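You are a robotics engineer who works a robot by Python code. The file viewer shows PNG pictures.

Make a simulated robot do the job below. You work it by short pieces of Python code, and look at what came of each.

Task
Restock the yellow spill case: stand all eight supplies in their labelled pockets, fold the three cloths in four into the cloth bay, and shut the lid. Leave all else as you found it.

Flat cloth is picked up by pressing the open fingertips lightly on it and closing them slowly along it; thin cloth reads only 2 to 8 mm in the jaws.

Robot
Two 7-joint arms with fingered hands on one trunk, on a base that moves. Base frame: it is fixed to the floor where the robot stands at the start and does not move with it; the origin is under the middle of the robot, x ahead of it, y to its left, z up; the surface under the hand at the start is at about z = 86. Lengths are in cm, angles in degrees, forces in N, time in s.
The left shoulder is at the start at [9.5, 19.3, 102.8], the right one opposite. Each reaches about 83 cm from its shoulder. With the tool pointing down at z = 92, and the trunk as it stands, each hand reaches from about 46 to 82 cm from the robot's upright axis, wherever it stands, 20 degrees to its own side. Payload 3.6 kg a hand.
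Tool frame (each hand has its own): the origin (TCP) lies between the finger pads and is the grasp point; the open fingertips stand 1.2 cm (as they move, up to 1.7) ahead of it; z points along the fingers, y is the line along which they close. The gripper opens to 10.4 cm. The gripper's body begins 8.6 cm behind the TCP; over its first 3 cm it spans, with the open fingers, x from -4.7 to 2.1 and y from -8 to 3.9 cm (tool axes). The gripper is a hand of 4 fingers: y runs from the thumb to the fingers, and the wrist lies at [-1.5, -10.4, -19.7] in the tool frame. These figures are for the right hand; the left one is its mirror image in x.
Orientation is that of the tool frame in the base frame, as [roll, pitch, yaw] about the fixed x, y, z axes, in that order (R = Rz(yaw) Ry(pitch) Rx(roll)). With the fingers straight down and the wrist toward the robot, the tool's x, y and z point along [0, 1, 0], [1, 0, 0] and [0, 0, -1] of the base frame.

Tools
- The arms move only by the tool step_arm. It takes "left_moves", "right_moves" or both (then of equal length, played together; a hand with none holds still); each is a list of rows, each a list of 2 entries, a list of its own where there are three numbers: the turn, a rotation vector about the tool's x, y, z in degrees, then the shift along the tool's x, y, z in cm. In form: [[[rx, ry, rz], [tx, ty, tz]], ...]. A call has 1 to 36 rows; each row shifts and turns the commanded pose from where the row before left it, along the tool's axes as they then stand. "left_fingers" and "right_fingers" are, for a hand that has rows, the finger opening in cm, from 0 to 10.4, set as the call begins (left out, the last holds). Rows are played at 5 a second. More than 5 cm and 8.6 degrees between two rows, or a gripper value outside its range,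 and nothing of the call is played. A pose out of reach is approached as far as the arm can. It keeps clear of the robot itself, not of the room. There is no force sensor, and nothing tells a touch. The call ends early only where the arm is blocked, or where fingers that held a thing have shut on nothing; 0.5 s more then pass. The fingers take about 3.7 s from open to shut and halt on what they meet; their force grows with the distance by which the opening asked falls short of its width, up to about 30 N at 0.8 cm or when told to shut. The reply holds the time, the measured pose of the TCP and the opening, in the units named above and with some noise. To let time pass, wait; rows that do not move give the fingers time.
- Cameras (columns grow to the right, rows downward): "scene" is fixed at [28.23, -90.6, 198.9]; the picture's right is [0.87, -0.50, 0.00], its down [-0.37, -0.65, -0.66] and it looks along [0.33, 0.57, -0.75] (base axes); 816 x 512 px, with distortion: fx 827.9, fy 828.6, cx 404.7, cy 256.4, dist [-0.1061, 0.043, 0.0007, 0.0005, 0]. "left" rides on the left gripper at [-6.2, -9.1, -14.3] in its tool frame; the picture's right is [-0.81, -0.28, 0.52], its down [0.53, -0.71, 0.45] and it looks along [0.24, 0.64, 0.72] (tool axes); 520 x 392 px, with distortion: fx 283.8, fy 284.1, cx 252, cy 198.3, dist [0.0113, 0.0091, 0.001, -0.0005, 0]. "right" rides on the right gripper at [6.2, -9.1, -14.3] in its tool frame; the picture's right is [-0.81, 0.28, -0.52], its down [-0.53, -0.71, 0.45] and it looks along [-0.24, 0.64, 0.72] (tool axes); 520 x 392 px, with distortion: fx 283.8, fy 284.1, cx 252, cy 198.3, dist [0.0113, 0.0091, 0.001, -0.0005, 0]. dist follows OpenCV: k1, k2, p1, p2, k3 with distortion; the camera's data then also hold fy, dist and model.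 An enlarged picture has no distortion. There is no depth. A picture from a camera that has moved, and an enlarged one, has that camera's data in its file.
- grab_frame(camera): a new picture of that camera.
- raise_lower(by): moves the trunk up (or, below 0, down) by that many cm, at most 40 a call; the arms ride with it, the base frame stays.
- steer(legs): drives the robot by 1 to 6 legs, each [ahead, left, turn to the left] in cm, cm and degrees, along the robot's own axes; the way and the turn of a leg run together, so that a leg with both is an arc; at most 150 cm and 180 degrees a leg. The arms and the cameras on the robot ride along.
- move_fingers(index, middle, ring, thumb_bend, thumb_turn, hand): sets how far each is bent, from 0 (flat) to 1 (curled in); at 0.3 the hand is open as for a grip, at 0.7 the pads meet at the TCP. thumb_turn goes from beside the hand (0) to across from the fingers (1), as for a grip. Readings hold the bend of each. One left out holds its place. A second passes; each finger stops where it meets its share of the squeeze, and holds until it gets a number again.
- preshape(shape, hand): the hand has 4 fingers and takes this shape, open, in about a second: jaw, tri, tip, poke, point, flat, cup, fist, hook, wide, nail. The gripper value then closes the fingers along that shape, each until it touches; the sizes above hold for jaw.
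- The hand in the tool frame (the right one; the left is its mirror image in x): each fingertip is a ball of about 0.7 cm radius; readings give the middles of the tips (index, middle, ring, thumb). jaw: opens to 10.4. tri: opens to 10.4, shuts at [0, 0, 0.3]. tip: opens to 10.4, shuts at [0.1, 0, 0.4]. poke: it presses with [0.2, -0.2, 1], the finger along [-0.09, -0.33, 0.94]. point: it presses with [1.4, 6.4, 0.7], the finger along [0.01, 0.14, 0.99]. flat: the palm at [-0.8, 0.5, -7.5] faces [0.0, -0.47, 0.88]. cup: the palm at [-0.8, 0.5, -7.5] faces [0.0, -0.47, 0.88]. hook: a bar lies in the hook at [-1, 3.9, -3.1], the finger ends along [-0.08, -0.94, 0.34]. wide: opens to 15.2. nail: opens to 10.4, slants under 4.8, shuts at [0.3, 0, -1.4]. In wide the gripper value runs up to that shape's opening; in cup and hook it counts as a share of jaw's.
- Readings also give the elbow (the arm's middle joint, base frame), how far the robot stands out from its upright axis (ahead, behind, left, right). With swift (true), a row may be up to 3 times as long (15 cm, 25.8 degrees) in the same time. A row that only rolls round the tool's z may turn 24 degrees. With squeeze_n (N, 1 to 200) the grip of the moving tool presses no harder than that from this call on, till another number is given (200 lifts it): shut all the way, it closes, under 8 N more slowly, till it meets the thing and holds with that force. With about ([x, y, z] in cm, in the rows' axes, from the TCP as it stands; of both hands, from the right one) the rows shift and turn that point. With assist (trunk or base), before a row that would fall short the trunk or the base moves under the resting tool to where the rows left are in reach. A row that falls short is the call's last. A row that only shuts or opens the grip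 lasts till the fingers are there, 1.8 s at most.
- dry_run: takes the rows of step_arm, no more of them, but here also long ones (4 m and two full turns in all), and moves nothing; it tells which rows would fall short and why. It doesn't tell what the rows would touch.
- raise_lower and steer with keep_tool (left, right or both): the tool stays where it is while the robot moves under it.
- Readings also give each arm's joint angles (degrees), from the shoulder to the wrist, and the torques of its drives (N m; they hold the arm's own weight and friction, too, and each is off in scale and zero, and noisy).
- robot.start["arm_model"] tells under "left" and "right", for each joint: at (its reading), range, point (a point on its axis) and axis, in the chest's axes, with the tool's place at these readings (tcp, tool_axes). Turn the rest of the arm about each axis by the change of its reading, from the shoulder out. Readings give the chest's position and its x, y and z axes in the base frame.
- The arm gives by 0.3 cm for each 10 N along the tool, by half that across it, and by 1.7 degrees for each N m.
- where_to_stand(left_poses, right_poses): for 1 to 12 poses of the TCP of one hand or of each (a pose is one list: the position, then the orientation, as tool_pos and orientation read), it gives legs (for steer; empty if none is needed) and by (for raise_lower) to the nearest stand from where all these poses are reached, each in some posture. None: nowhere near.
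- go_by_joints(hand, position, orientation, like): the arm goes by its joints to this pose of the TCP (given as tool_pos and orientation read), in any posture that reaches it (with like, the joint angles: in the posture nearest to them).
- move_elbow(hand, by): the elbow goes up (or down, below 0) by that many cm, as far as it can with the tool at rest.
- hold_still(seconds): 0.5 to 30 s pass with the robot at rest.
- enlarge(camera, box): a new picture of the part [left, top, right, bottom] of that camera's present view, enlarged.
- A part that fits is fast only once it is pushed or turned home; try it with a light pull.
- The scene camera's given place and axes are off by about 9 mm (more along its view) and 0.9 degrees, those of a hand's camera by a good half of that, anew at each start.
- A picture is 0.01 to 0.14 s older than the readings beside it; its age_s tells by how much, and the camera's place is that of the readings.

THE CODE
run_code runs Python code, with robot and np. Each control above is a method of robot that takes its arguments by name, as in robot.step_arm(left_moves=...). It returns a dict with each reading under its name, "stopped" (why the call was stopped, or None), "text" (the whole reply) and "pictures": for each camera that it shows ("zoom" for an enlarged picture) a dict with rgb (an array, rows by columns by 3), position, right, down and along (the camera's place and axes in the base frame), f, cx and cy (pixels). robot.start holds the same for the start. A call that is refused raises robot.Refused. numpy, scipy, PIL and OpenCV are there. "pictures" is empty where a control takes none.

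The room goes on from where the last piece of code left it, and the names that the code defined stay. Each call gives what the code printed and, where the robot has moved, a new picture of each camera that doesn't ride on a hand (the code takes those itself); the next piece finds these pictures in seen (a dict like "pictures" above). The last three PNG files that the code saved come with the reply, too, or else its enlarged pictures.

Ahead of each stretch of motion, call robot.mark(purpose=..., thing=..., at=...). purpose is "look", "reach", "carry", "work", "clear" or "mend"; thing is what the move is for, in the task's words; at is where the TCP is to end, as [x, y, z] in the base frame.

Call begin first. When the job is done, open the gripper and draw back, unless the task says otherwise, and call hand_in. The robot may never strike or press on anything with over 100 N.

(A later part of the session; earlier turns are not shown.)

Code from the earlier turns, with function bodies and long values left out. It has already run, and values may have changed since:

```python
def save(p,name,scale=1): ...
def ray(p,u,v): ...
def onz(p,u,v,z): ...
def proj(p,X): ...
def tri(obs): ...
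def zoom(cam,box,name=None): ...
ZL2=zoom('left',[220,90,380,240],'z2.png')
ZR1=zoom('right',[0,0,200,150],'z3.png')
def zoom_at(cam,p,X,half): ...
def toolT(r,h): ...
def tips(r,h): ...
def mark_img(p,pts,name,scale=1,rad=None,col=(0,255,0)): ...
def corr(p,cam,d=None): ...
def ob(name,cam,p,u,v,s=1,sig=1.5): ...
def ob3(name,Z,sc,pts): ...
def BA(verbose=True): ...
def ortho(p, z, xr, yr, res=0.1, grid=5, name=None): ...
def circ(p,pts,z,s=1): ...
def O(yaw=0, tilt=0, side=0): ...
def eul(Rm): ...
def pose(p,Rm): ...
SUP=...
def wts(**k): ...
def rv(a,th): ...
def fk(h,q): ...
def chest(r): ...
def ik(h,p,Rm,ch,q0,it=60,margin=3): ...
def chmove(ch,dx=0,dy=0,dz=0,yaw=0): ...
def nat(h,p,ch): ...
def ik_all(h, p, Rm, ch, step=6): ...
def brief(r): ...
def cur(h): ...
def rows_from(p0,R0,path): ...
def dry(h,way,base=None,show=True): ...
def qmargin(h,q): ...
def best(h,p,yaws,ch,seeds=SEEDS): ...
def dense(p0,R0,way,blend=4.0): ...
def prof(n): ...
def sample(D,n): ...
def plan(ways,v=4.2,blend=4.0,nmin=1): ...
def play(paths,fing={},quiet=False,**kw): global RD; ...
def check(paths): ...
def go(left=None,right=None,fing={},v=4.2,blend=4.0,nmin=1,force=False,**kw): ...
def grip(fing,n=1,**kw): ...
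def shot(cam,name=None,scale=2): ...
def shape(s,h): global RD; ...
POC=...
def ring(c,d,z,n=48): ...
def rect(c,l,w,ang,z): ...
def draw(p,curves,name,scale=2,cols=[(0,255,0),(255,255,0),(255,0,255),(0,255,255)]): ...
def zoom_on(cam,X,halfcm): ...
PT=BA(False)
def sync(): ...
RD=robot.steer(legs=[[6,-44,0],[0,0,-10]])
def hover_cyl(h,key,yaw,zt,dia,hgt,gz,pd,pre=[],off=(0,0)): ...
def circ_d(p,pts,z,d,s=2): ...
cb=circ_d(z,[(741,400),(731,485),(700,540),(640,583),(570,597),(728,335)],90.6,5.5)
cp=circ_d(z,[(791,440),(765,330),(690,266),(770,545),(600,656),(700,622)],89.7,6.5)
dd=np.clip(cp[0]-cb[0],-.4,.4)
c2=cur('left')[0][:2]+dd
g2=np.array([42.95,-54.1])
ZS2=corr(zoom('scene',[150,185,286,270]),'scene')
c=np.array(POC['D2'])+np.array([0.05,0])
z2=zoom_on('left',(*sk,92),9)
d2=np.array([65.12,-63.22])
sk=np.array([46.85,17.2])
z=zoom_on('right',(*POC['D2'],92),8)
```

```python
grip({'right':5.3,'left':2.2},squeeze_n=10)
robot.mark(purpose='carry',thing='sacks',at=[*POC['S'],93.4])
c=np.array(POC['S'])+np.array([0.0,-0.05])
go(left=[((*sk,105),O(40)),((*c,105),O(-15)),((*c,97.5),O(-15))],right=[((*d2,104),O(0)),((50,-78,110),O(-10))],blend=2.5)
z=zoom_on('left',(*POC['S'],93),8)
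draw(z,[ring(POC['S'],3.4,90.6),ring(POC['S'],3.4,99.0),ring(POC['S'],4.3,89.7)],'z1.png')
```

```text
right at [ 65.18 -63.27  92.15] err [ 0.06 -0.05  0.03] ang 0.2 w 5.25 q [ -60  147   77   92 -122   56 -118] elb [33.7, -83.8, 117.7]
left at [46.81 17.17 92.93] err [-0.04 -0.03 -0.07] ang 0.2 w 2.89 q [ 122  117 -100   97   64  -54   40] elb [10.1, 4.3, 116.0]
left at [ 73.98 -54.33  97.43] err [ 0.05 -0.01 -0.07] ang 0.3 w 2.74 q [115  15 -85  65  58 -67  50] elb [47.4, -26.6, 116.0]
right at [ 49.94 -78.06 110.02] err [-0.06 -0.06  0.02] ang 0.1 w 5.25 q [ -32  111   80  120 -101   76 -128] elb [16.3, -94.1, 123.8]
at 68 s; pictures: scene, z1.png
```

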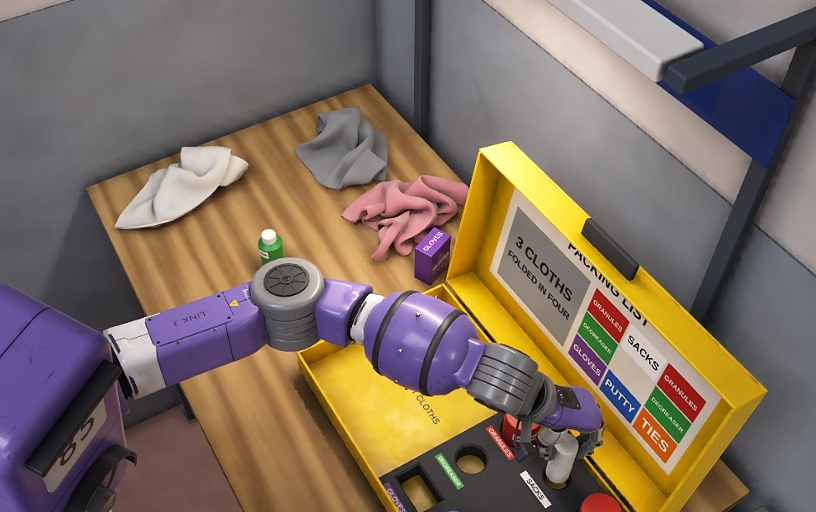

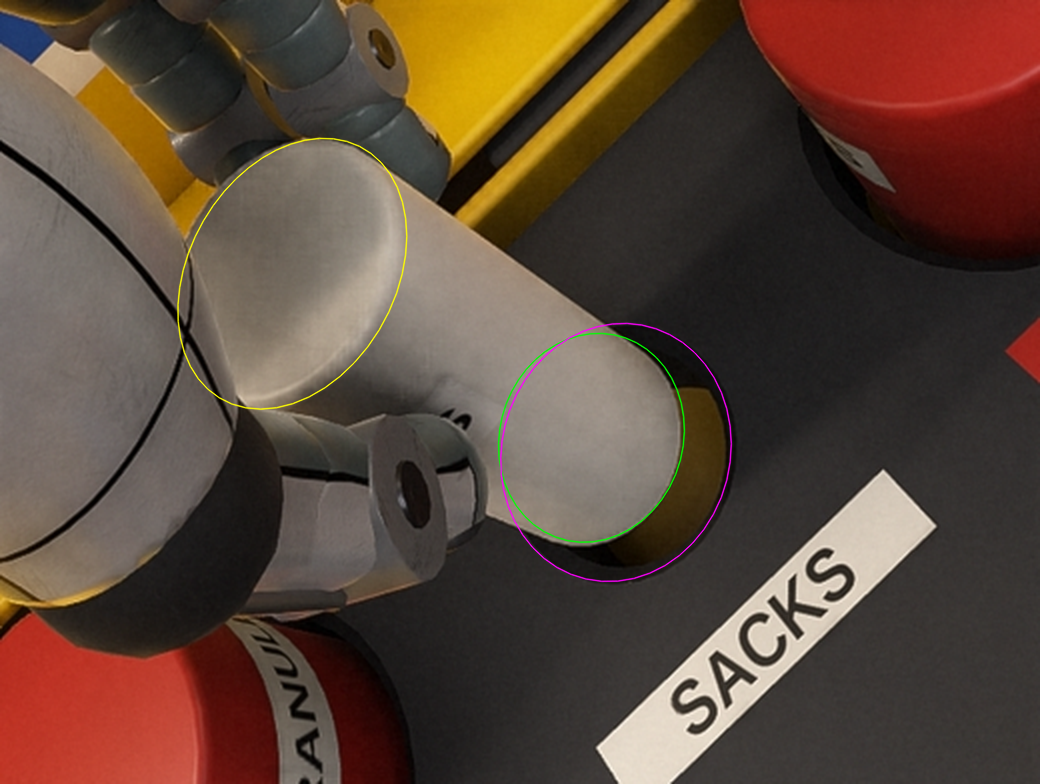

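```python
c2=c+np.array([0,-0.08])
go(left=[((*c2,93.4),O(-15))],v=1.5)
assert abs(cur('left')[0][2]-93.4)<0.4
z=zoom_on('left',(*POC['S'],92),8);draw(z,[ring(POC['S'],3.4,94.95),ring(POC['S'],4.3,89.7)],'z2.png',1)
robot.mark(purpose='clear',thing='sacks',at=[*c2,102])
grip({'left':4.8})
g1=np.array([55.33,5.42])
robot.mark(purpose='reach',thing='degreaser',at=[*g1,91.7])
go(left=[((*c2,101.5),O(-15)),((*g1,101.5),O(25)),((*g1,91.7),O(25))],blend=2.5,fing={'left':6.2})
grip({'left':3.0},squeeze_n=10)
robot.mark(purpose='carry',thing='degreaser',at=[*POC['D1'],92.15])
c=np.array(POC['D1'])+np.array([-0.05,-0.1])
go(left=[((*g1,102.5),O(25)),((*c,102.5),O(-15)),((*c,96.2),O(-15))],blend=2.5)
z=zoom_on('left',(*POC['D1'],92.5),8)
draw(z,[ring(POC['D1'],4.2,90.6),ring(POC['D1'],2.55,99.5),ring(POC['D1'],5.1,89.7)],'z1.png')
```

```text
left at [ 73.95 -54.4   93.41] err [0.02 0.   0.01] ang 0.3 w 2.81 q [112  15 -88  64  56 -63  52] elb [47.2, -26.8, 114.3]
left at [ 73.96 -54.36  93.33] err [ 0.03  0.04 -0.07] ang 0.3 w 4.77 q [112  15 -88  64  56 -63  52] elb [47.2, -26.7, 114.2]
left at [55.31  5.39 91.63] err [-0.02 -0.03 -0.07] ang 0.2 w 6.07 q [112 104 -96 104  61 -50  48] elb [17.0, 4.9, 117.4]
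left at [55.32  5.42 91.64] err [-0.01  0.   -0.06] ang 0.2 w 3.63 q [112 104 -96 104  61 -50  48] elb [17.0, 4.9, 117.4]
left at [ 64.71 -45.74  96.09] err [ 0.03  0.02 -0.11] ang 0.2 w 3.63 q [113  38 -87 103  54 -74  65] elb [45.0, -14.5, 115.4]
at 81 s; pictures: scene, z2.png, z1.png
```

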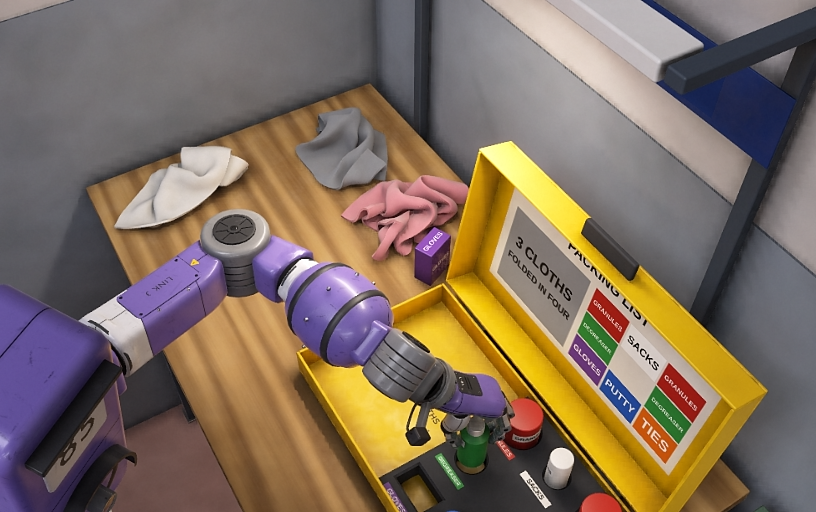

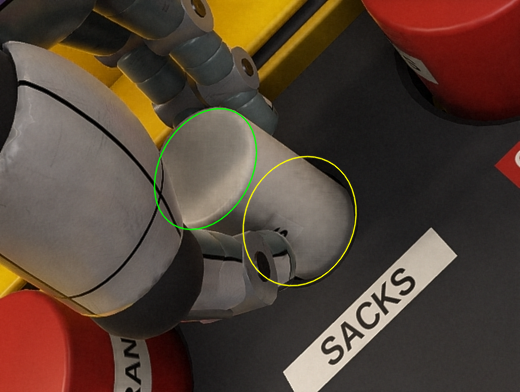

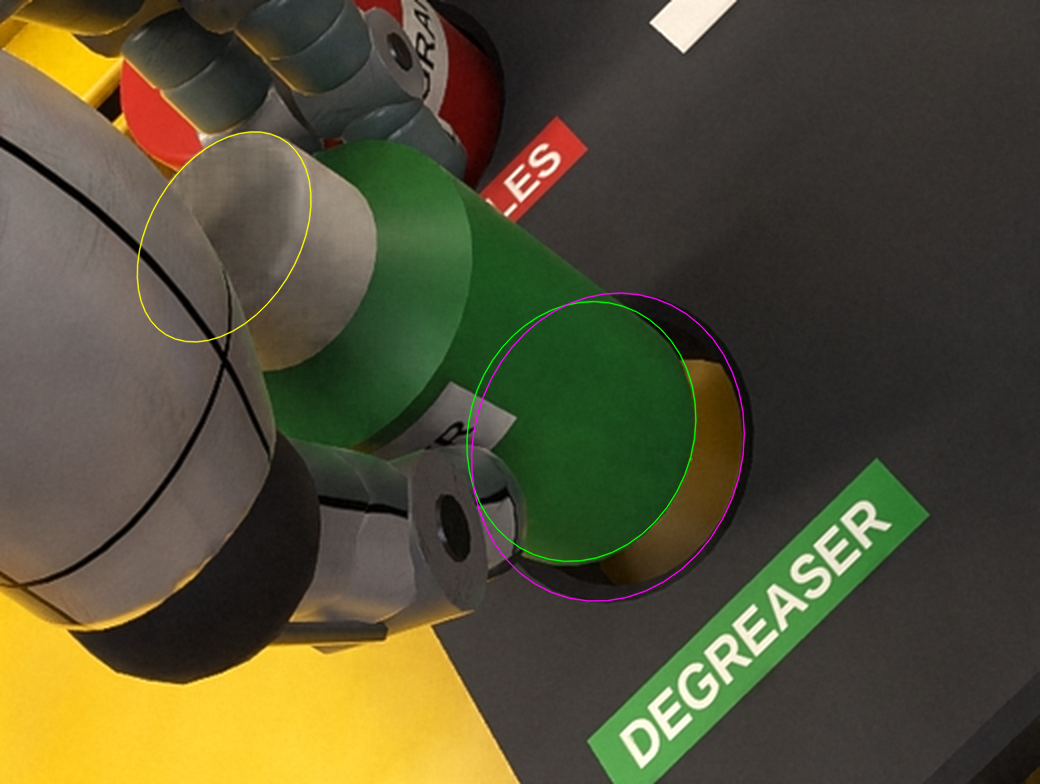

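```python
c2=c+np.array([-0.03,-0.13])
go(left=[((*c2,95.7),O(-15)),((*c2,92.15),O(-15))],v=1.5,blend=.3)
assert abs(cur('left')[0][2]-92.15)<0.4
z=zoom_on('left',(*POC['D1'],92),8);draw(z,[ring(POC['D1'],2.55,95.4),ring(POC['D1'],5.1,89.7)],'z2.png',1)
robot.mark(purpose='clear',thing='degreaser',at=[*c2,102])
grip({'left':5.2})
gl=np.mean([PT[k] for k in('gA','gB','gC','gD')],0)[:2];a=PT['gC']-PT['gB']+PT['gD']-PT['gA'];yg=np.degrees(np.arctan2(a[1],a[0]));print(gl,yg)
robot.mark(purpose='reach',thing='gloves',at=[*gl,92.4])
go(left=[((*c2,101.5),O(-15)),((68,-12,101),O(yg)),((*gl,100),O(yg)),((*gl,97.5),O(yg))],blend=3,fing={'left':5.2})
z=zoom_on('left',(*gl,92),9);draw(z,[rect(gl,6.07,3.5,yg,94),rect(gl,6.07,3.5,yg,86)],'z1.png')
```

```text
left at [ 64.68 -45.92  92.13] err [ 0.03 -0.03 -0.02] ang 0.1 w 3.63 q [109  38 -88 102  49 -71  67] elb [44.8, -14.7, 113.3]
left at [ 64.65 -45.89  92.1 ] err [ 0.    0.   -0.05] ang 0.1 w 5.14 q [109  38 -88 102  49 -71  67] elb [44.8, -14.7, 113.3]
[79.73 -9.22] 25.12109461062527
left at [79.67 -9.14 97.47] err [-0.06  0.08 -0.03] ang 0.3 w 5.14 q [114  52 -83  57  60 -65  46] elb [41.1, -7.6, 116.3]
at 87 s; pictures: scene, z2.png, z1.png
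```

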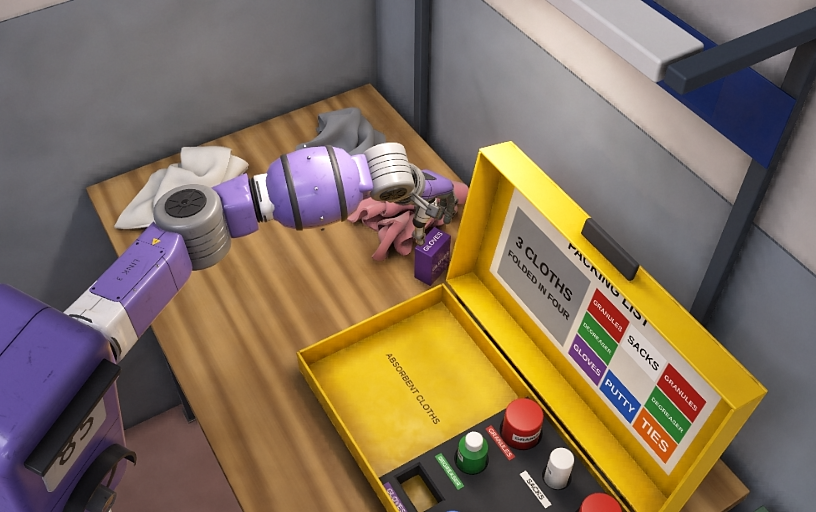

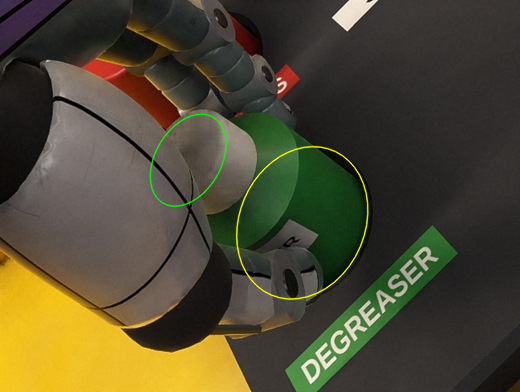

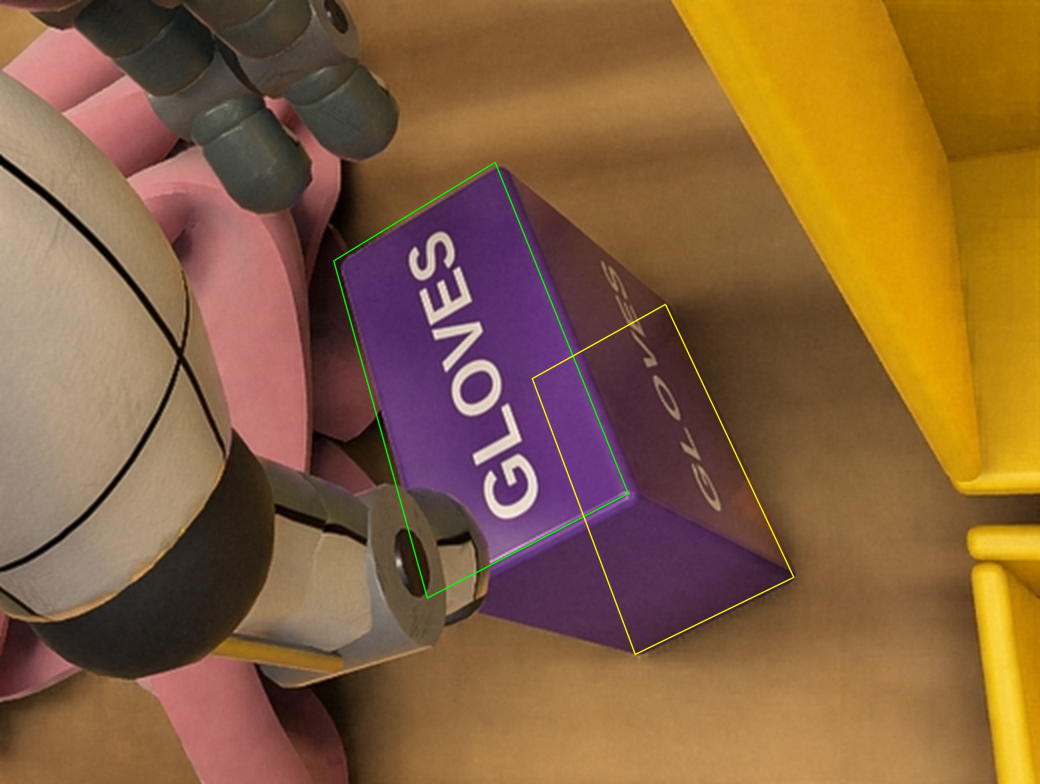

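```python
gl=gl+np.array([0.02,-0.06])
zs=[97.3,97.0,96.7,96.3,95.8,95.0,93.8,92.8,92.4]
play({'left':[(np.array([*gl,z_]),O(yg)) for z_ in zs]},{'left':8.0})
grip({'left':5.0},squeeze_n=9)
print(RD['left_fingertips'])
robot.mark(purpose='carry',thing='gloves',at=[*POC['GL'],92.85])
c=np.array(POC['GL'])+np.array([0.0,-0.1])
go(left=[((*gl,101),O(yg)),((68,-13,102),O(10)),((*c,102),O(-88.6)),((*c,96.9),O(-88.6))],blend=2.5)
z=zoom_on('left',(*POC['GL'],92.5),8)
draw(z,[rect(POC['GL'],6.07,3.5,91.4,90.55),rect(POC['GL'],6.07,3.5,91.4,98.5),rect(POC['GL'],7.05,4.45,91.4,89.7)],'z1.png')
```

```text
left at [79.7  -9.24 92.29] err [-0.05  0.04 -0.11] ang 0.2 w 7.99 q [108  52 -83  56  59 -59  48] elb [41.1, -7.9, 114.1]
left at [79.7  -9.23 92.32] err [-0.05  0.05 -0.08] ang 0.2 w 5.7 q [108  52 -83  56  59 -59  48] elb [41.1, -7.9, 114.1]
[[-0.77, 3.6, 0.45], [0.94, 3.61, 0.42], [2.52, -0.66, -6.08], [0.03, -3.69, 0.3]]
left at [ 55.78 -46.02  96.77] err [ 0.05 -0.02 -0.13] ang 0.1 w 5.59 q [109  46 -80 103 100 -61 -26] elb [42.8, -10.4, 114.2]
at 95 s; pictures: scene, z1.png
```

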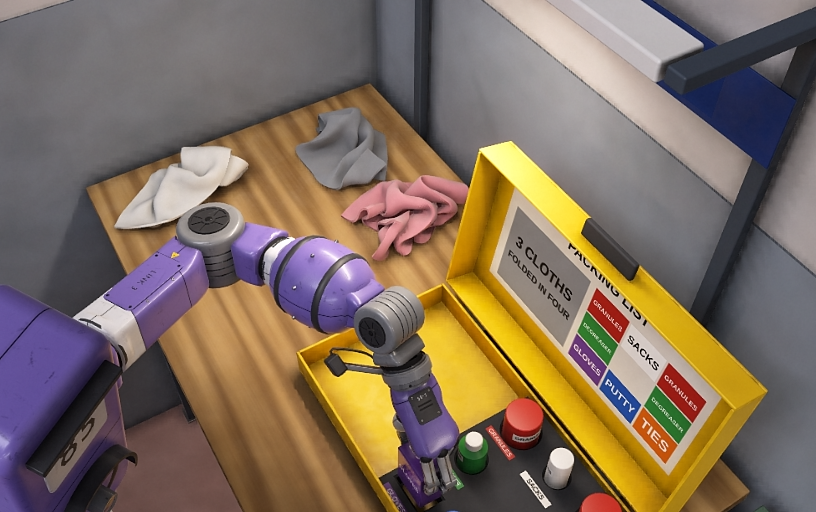

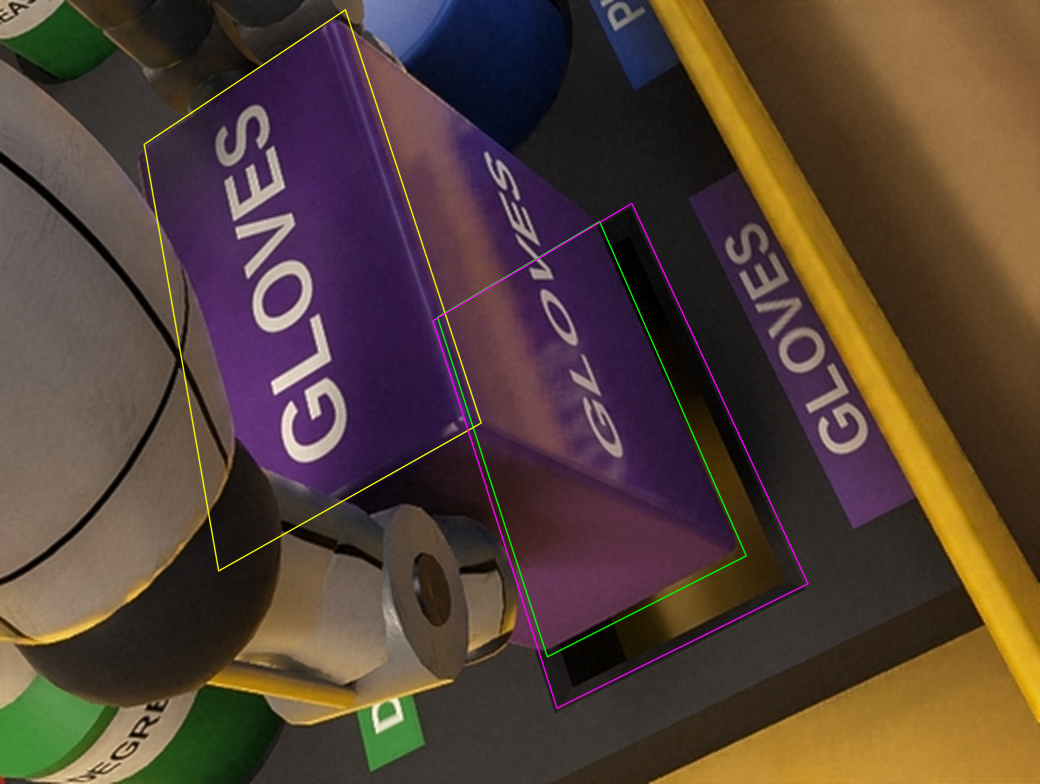

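```python
c2=c+np.array([-0.12,0.03])
go(left=[((*c2,96.4),O(-88.6)),((*c2,92.8),O(-88.6))],v=1.5,blend=.3)
assert abs(cur('left')[0][2]-92.8)<0.4
robot.mark(purpose='clear',thing='gloves',at=[*c2,103])
grip({'left':7.2})
go(left=[((*c2,104),O(-88.6))])
L5=shot('left','z1.png')
ZC1=corr(zoom('scene',[100,125,270,240]),'scene');save(ZC1,'z2.png',2)
ZC2=corr(zoom('scene',[280,95,480,270]),'scene');save(ZC2,'z3.png',2)
```

```text
left at [ 55.67 -45.98  92.76] err [ 0.06 -0.01 -0.04] ang 0.1 w 5.59 q [106  46 -83 103  98 -56 -27] elb [42.6, -10.3, 112.8]
left at [ 55.66 -45.96  92.71] err [ 0.05  0.01 -0.09] ang 0.1 w 7.22 q [106  46 -83 103  98 -56 -27] elb [42.6, -10.3, 112.7]
left at [ 55.65 -45.92 103.92] err [ 0.04  0.05 -0.08] ang 0.1 w 7.22 q [117  46 -77 102 106 -68 -23] elb [43.2, -10.69, 117.5]
at 98 s; pictures: scene, z1.png, z2.png, z3.png
```

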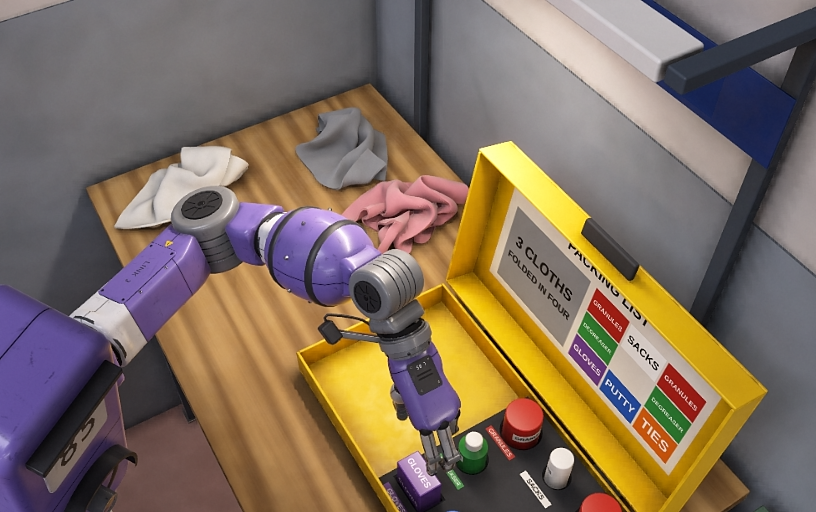

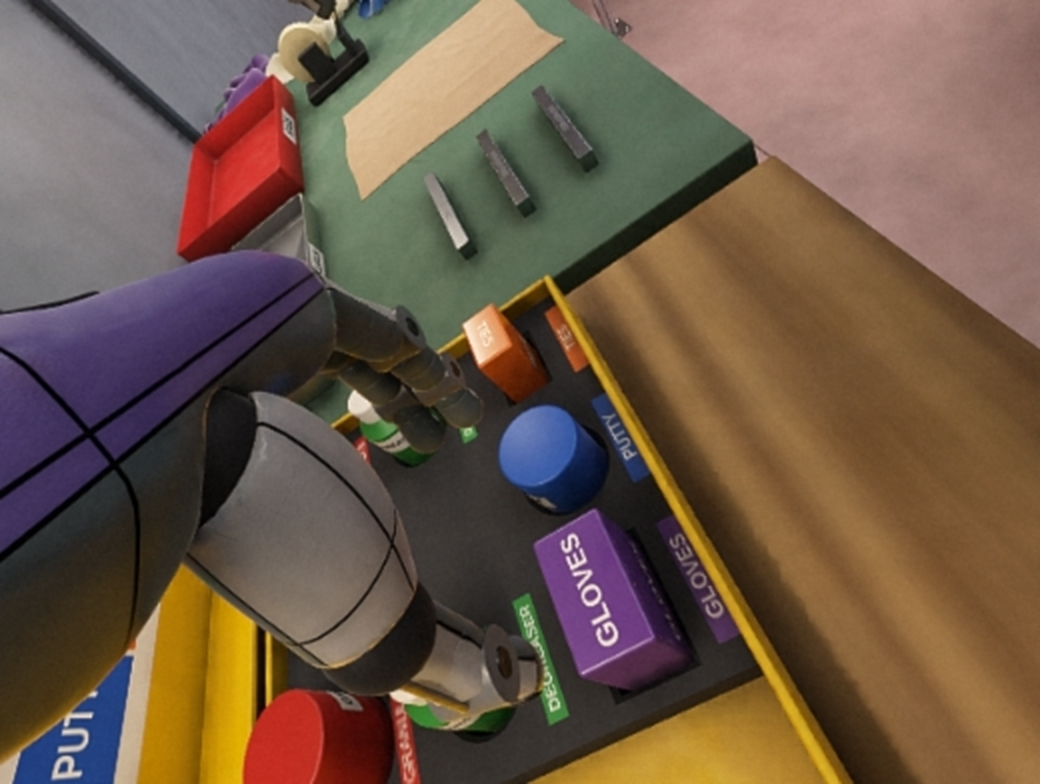

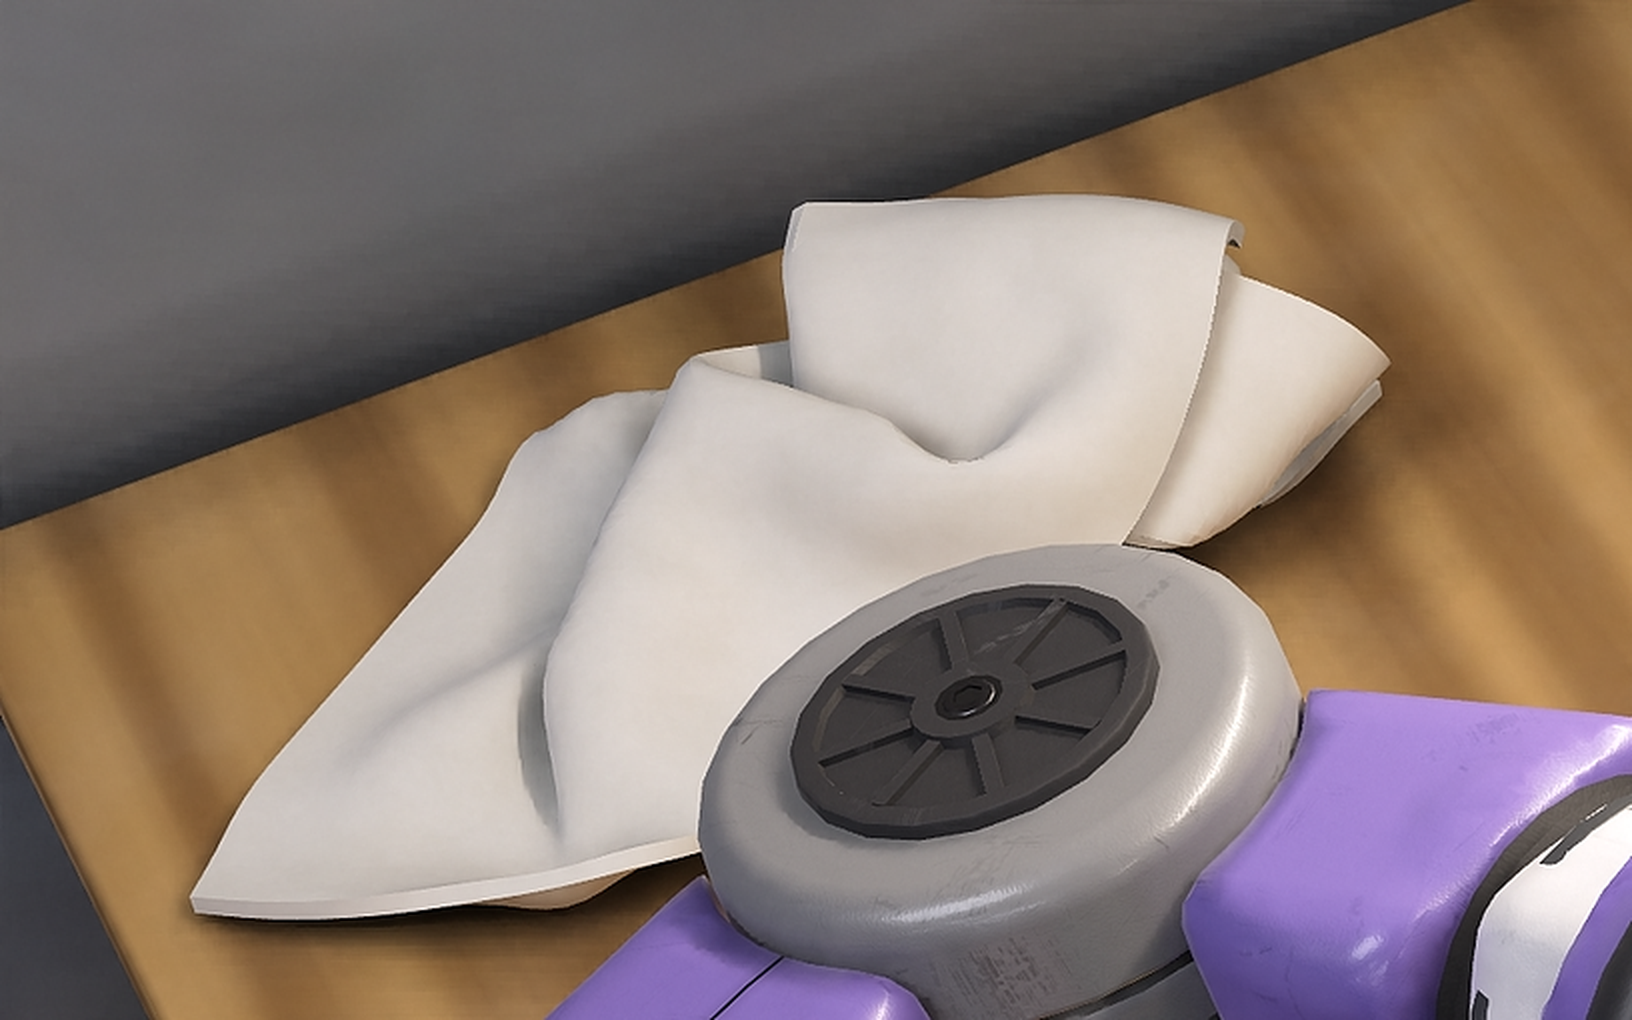

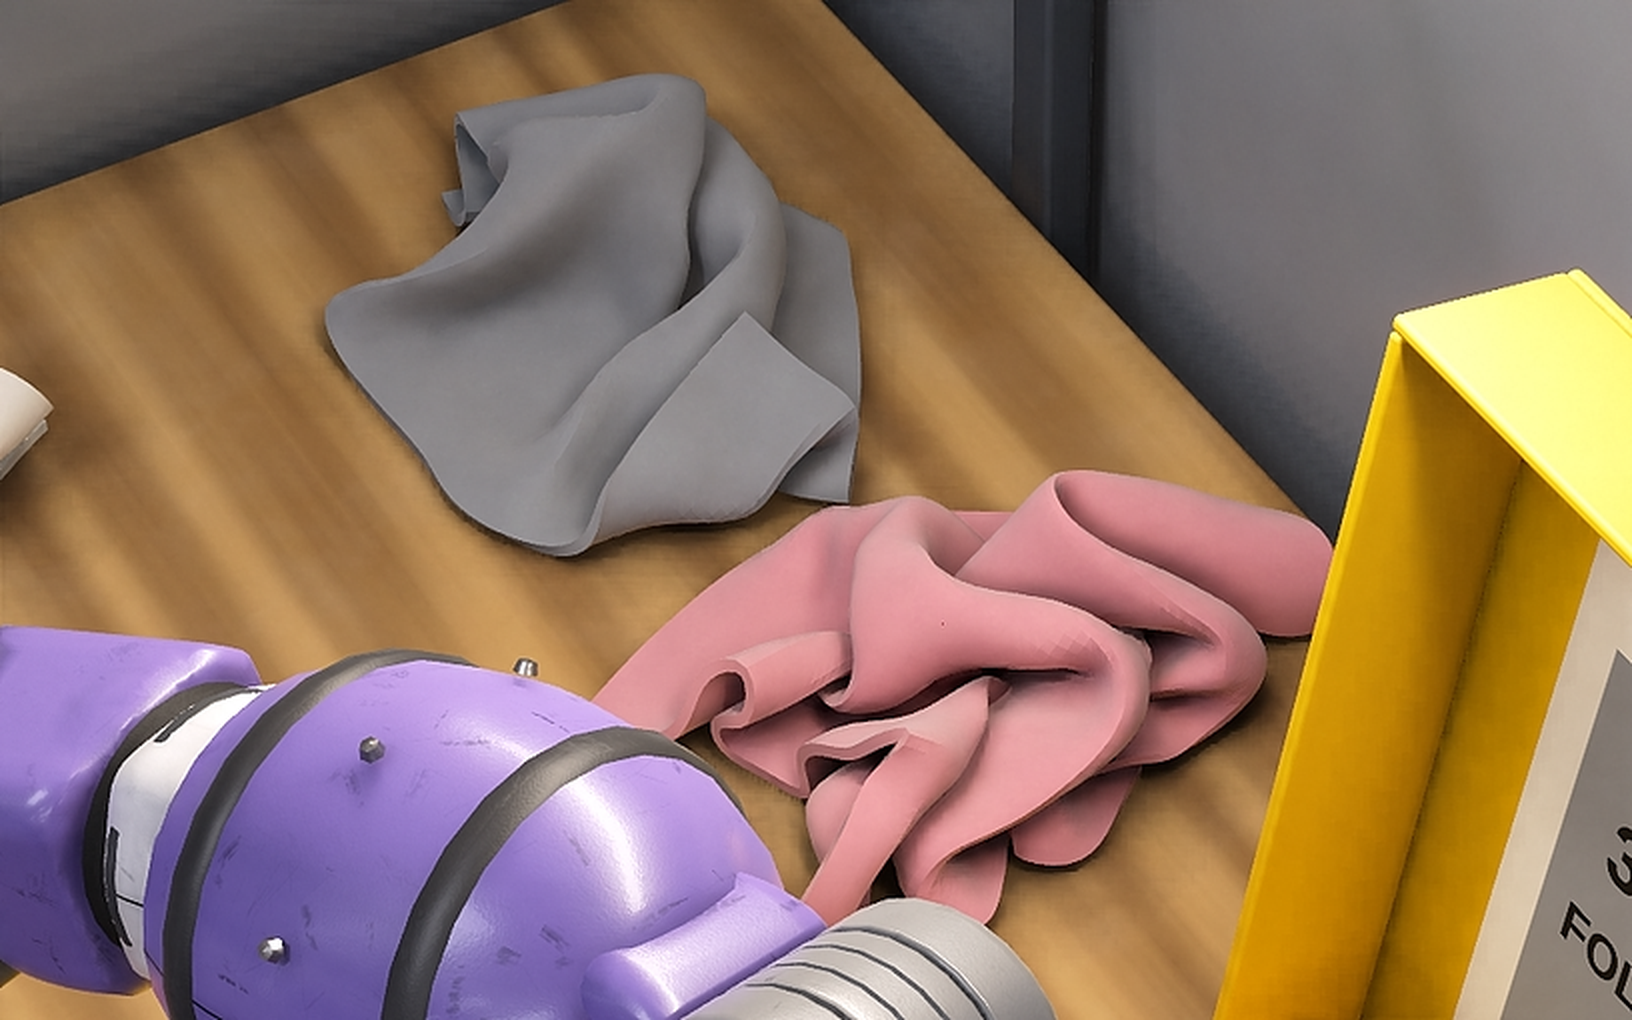

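```python
def drive(x,y,yaw,**kw):
    global RD
    b=RD['robot x, y, heading'];a=np.radians(b[2]);d=np.array([x-b[0],y-b[1]])
    legs=[[float(d@[np.cos(a),np.sin(a)]),float(d@[-np.sin(a),np.cos(a)]),0.]]
    if abs(yaw-b[2])>1.5: legs.append([0,0,float(yaw-b[2])])
    RD=robot.steer(legs=legs,**kw);brief(RD);sync()
robot.mark(purpose='reach',thing='pink cloth',at=[74,11,87.2])
drive(8,-14,5)
print(RD['chest position'],RD['stands out'])
L6=shot('left','z1.png');R6=shot('right','z2.png')
ZC3=corr(zoom('scene',[330,165,480,270]),'scene');save(ZC3,'z3.png',2)
```

```text
t 102.4 stopped None base [8.14, -13.97, 5.0]
left [56.38, -2.79, 103.92] [179.9, 0.0, 16.7] w 7.22 tri q [117.0, 45.7, -77.3, 102.2, 105.9, -67.5, -22.9] elb [35.1, 28.0, 117.5]
right [59.37, -35.22, 109.99] [179.9, 0.0, 95.2] w 5.25 tri q [-33.7, 111.2, 81.4, 119.5, -101.0, 77.1, -128.0] elb [31.2, -59.6, 123.5]
[12.99, -13.69, 118.18] [56.0, 26.0, 47.0, 54.0]
at 102 s; pictures: scene, z1.png, z2.png, z3.png
```

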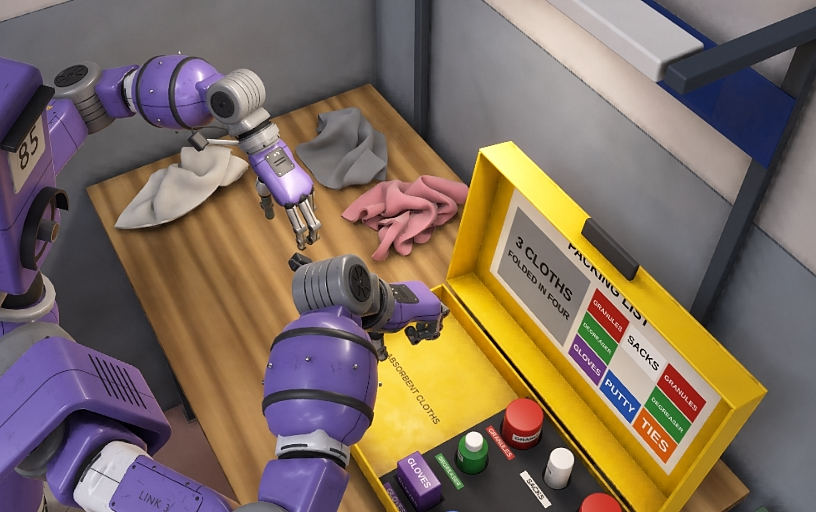

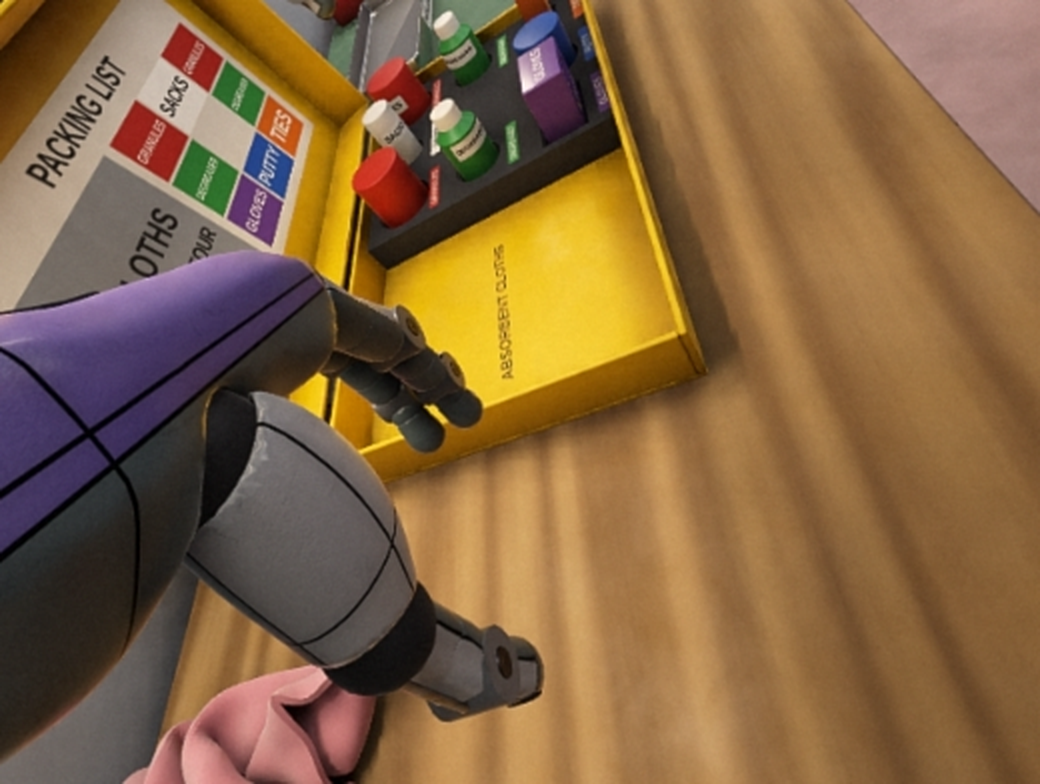

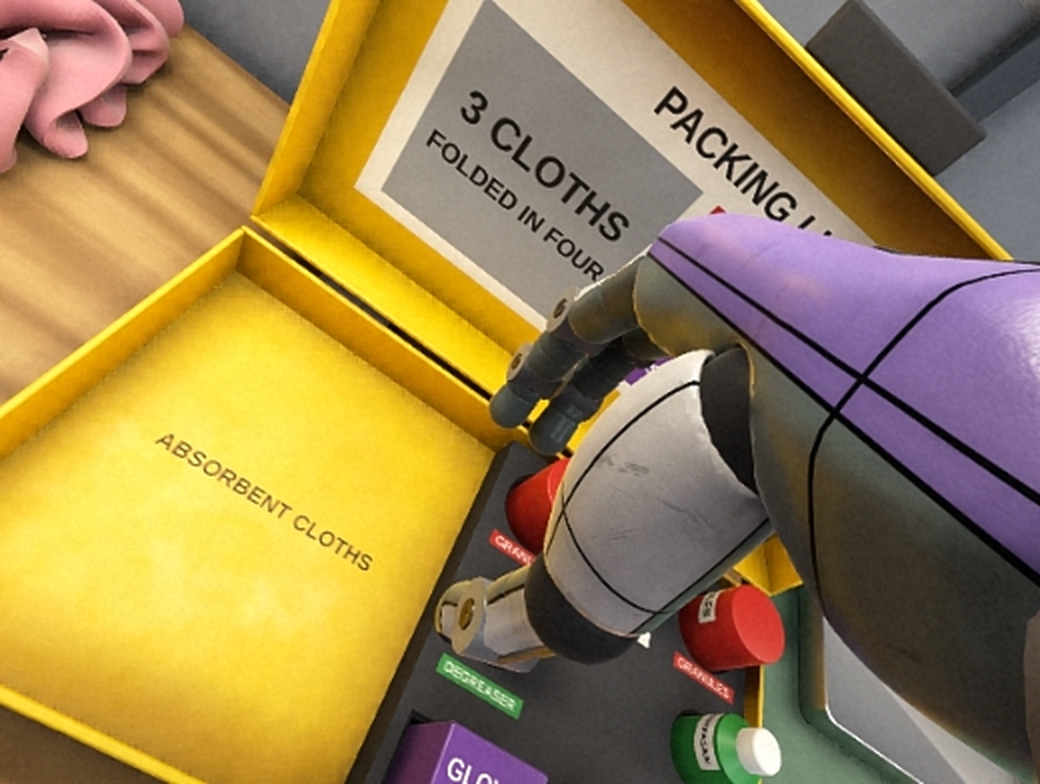

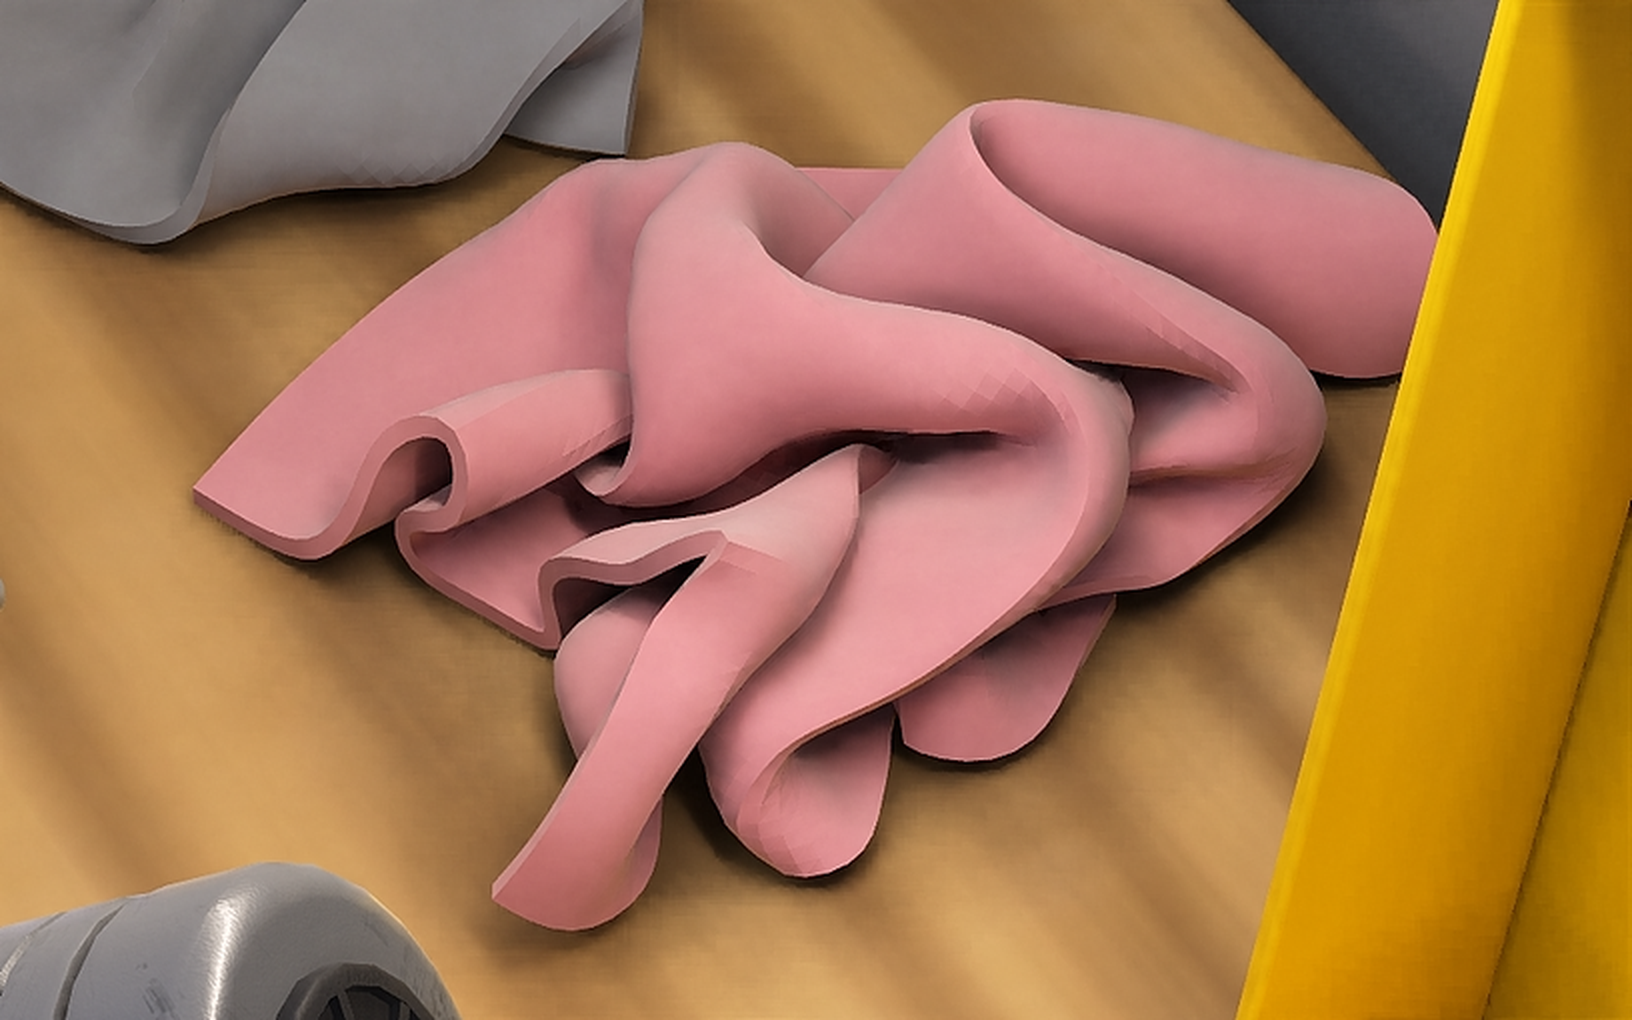

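```python
a=corr(ZL2,'left');b=corr(ZR1,'right')
E=[((195,490),(152,357)),((310,550),(178,315)),((425,420),(160,247)),((403,525),(178,306)),((550,640),(208,272)),((548,570),(203,256)),((720,535),(217,195)),((495,890),(290,267))]
pts=[]
for s_,l_ in E:
    X,e=tri([(ZC3,s_[0]/2,s_[1]/2),(a,*l_)]);pts.append(X);print(X,np.round(e,2))
print(np.linalg.norm(np.diff(pts,axis=0),axis=1).sum())
A0=pts[0];B0=pts[-1]
qR,e,P=ik('right',(71,-3,101),O(35),chest(RD),[110,30,-85,80,55,-70,40]);print(qR,e,P[3])
qL,e,P=ik('left',(72.5,12,99),O(-25),chest(RD),RD['left_joint angles']);print(qL,e,P[3])
```

```text
[71.66 11.04 86.65] [0.06 0.06]
[72.3  7.  88.5] [0.23 0.23]
[73.79  4.41 94.16] [0.67 0.67]
[74.19  7.14 87.62] [0.14 0.14]
[75.6  3.6 87.2] [0.09 0.09]
[75.25  2.96 89.8 ] [0.01 0.01]
[76.96 -0.68 93.08] [0.05 0.05]
[71.19 -2.35 88.04] [0.08 0.08]
37.546189855075404
[113.01  12.36 -75.12  71.42  63.67 -68.72  28.99] 4.911083133490187e-14 [ 47.66 -33.99 115.4 ]
[108.07  41.44 -69.84  71.88  79.9  -63.6   -2.  ] 1.3907996820297603e-14 [ 36.42  26.32 114.  ]
at 102 s; pictures: none, as the robot has not moved
```

```python
robot.mark(purpose='reach',thing='pink cloth',at=[73,11,87.2])
go(left=[((71,13,98),O(-25))],fing={'left':4.0})
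try:
    RD=robot.go_by_joints(hand='right',position=[67,-6,104],orientation=eul(O(35)),like=[float(x) for x in qR]);brief(RD);sync();print(RD['text'].split('time:')[0])
except robot.Refused as ex: print('REFUSED',ex)
ZLa=zoom_on('left',(75,6,88),12);save(ZLa,'z1.png',2)
ZRa=zoom_on('right',(75,3,88),12);save(ZRa,'z2.png',2)
```

```text
left at [71.06 13.07 98.  ] err [0.06 0.07 0.  ] ang 0.1 w 4.03 q [114  46 -83  76  86 -57   0] elb [34.9, 28.1, 116.1]
t 109.9 stopped None base [8.14, -13.97, 5.0]
left [71.02, 13.05, 98.01] [-179.9, -0.2, 65.0] w 4.03 tri q [114.0, 46.3, -82.5, 76.3, 86.3, -57.0, -0.2] elb [34.9, 28.2, 116.0]
right [66.95, -5.97, 104.03] [180.0, 0.0, 125.3] w 5.25 tri q [106.0, 17.2, -60.5, 87.1, 56.5, -83.0, 30.3] elb [47.1, -36.9, 112.3]
at 110 s; pictures: scene, z1.png, z2.png
```

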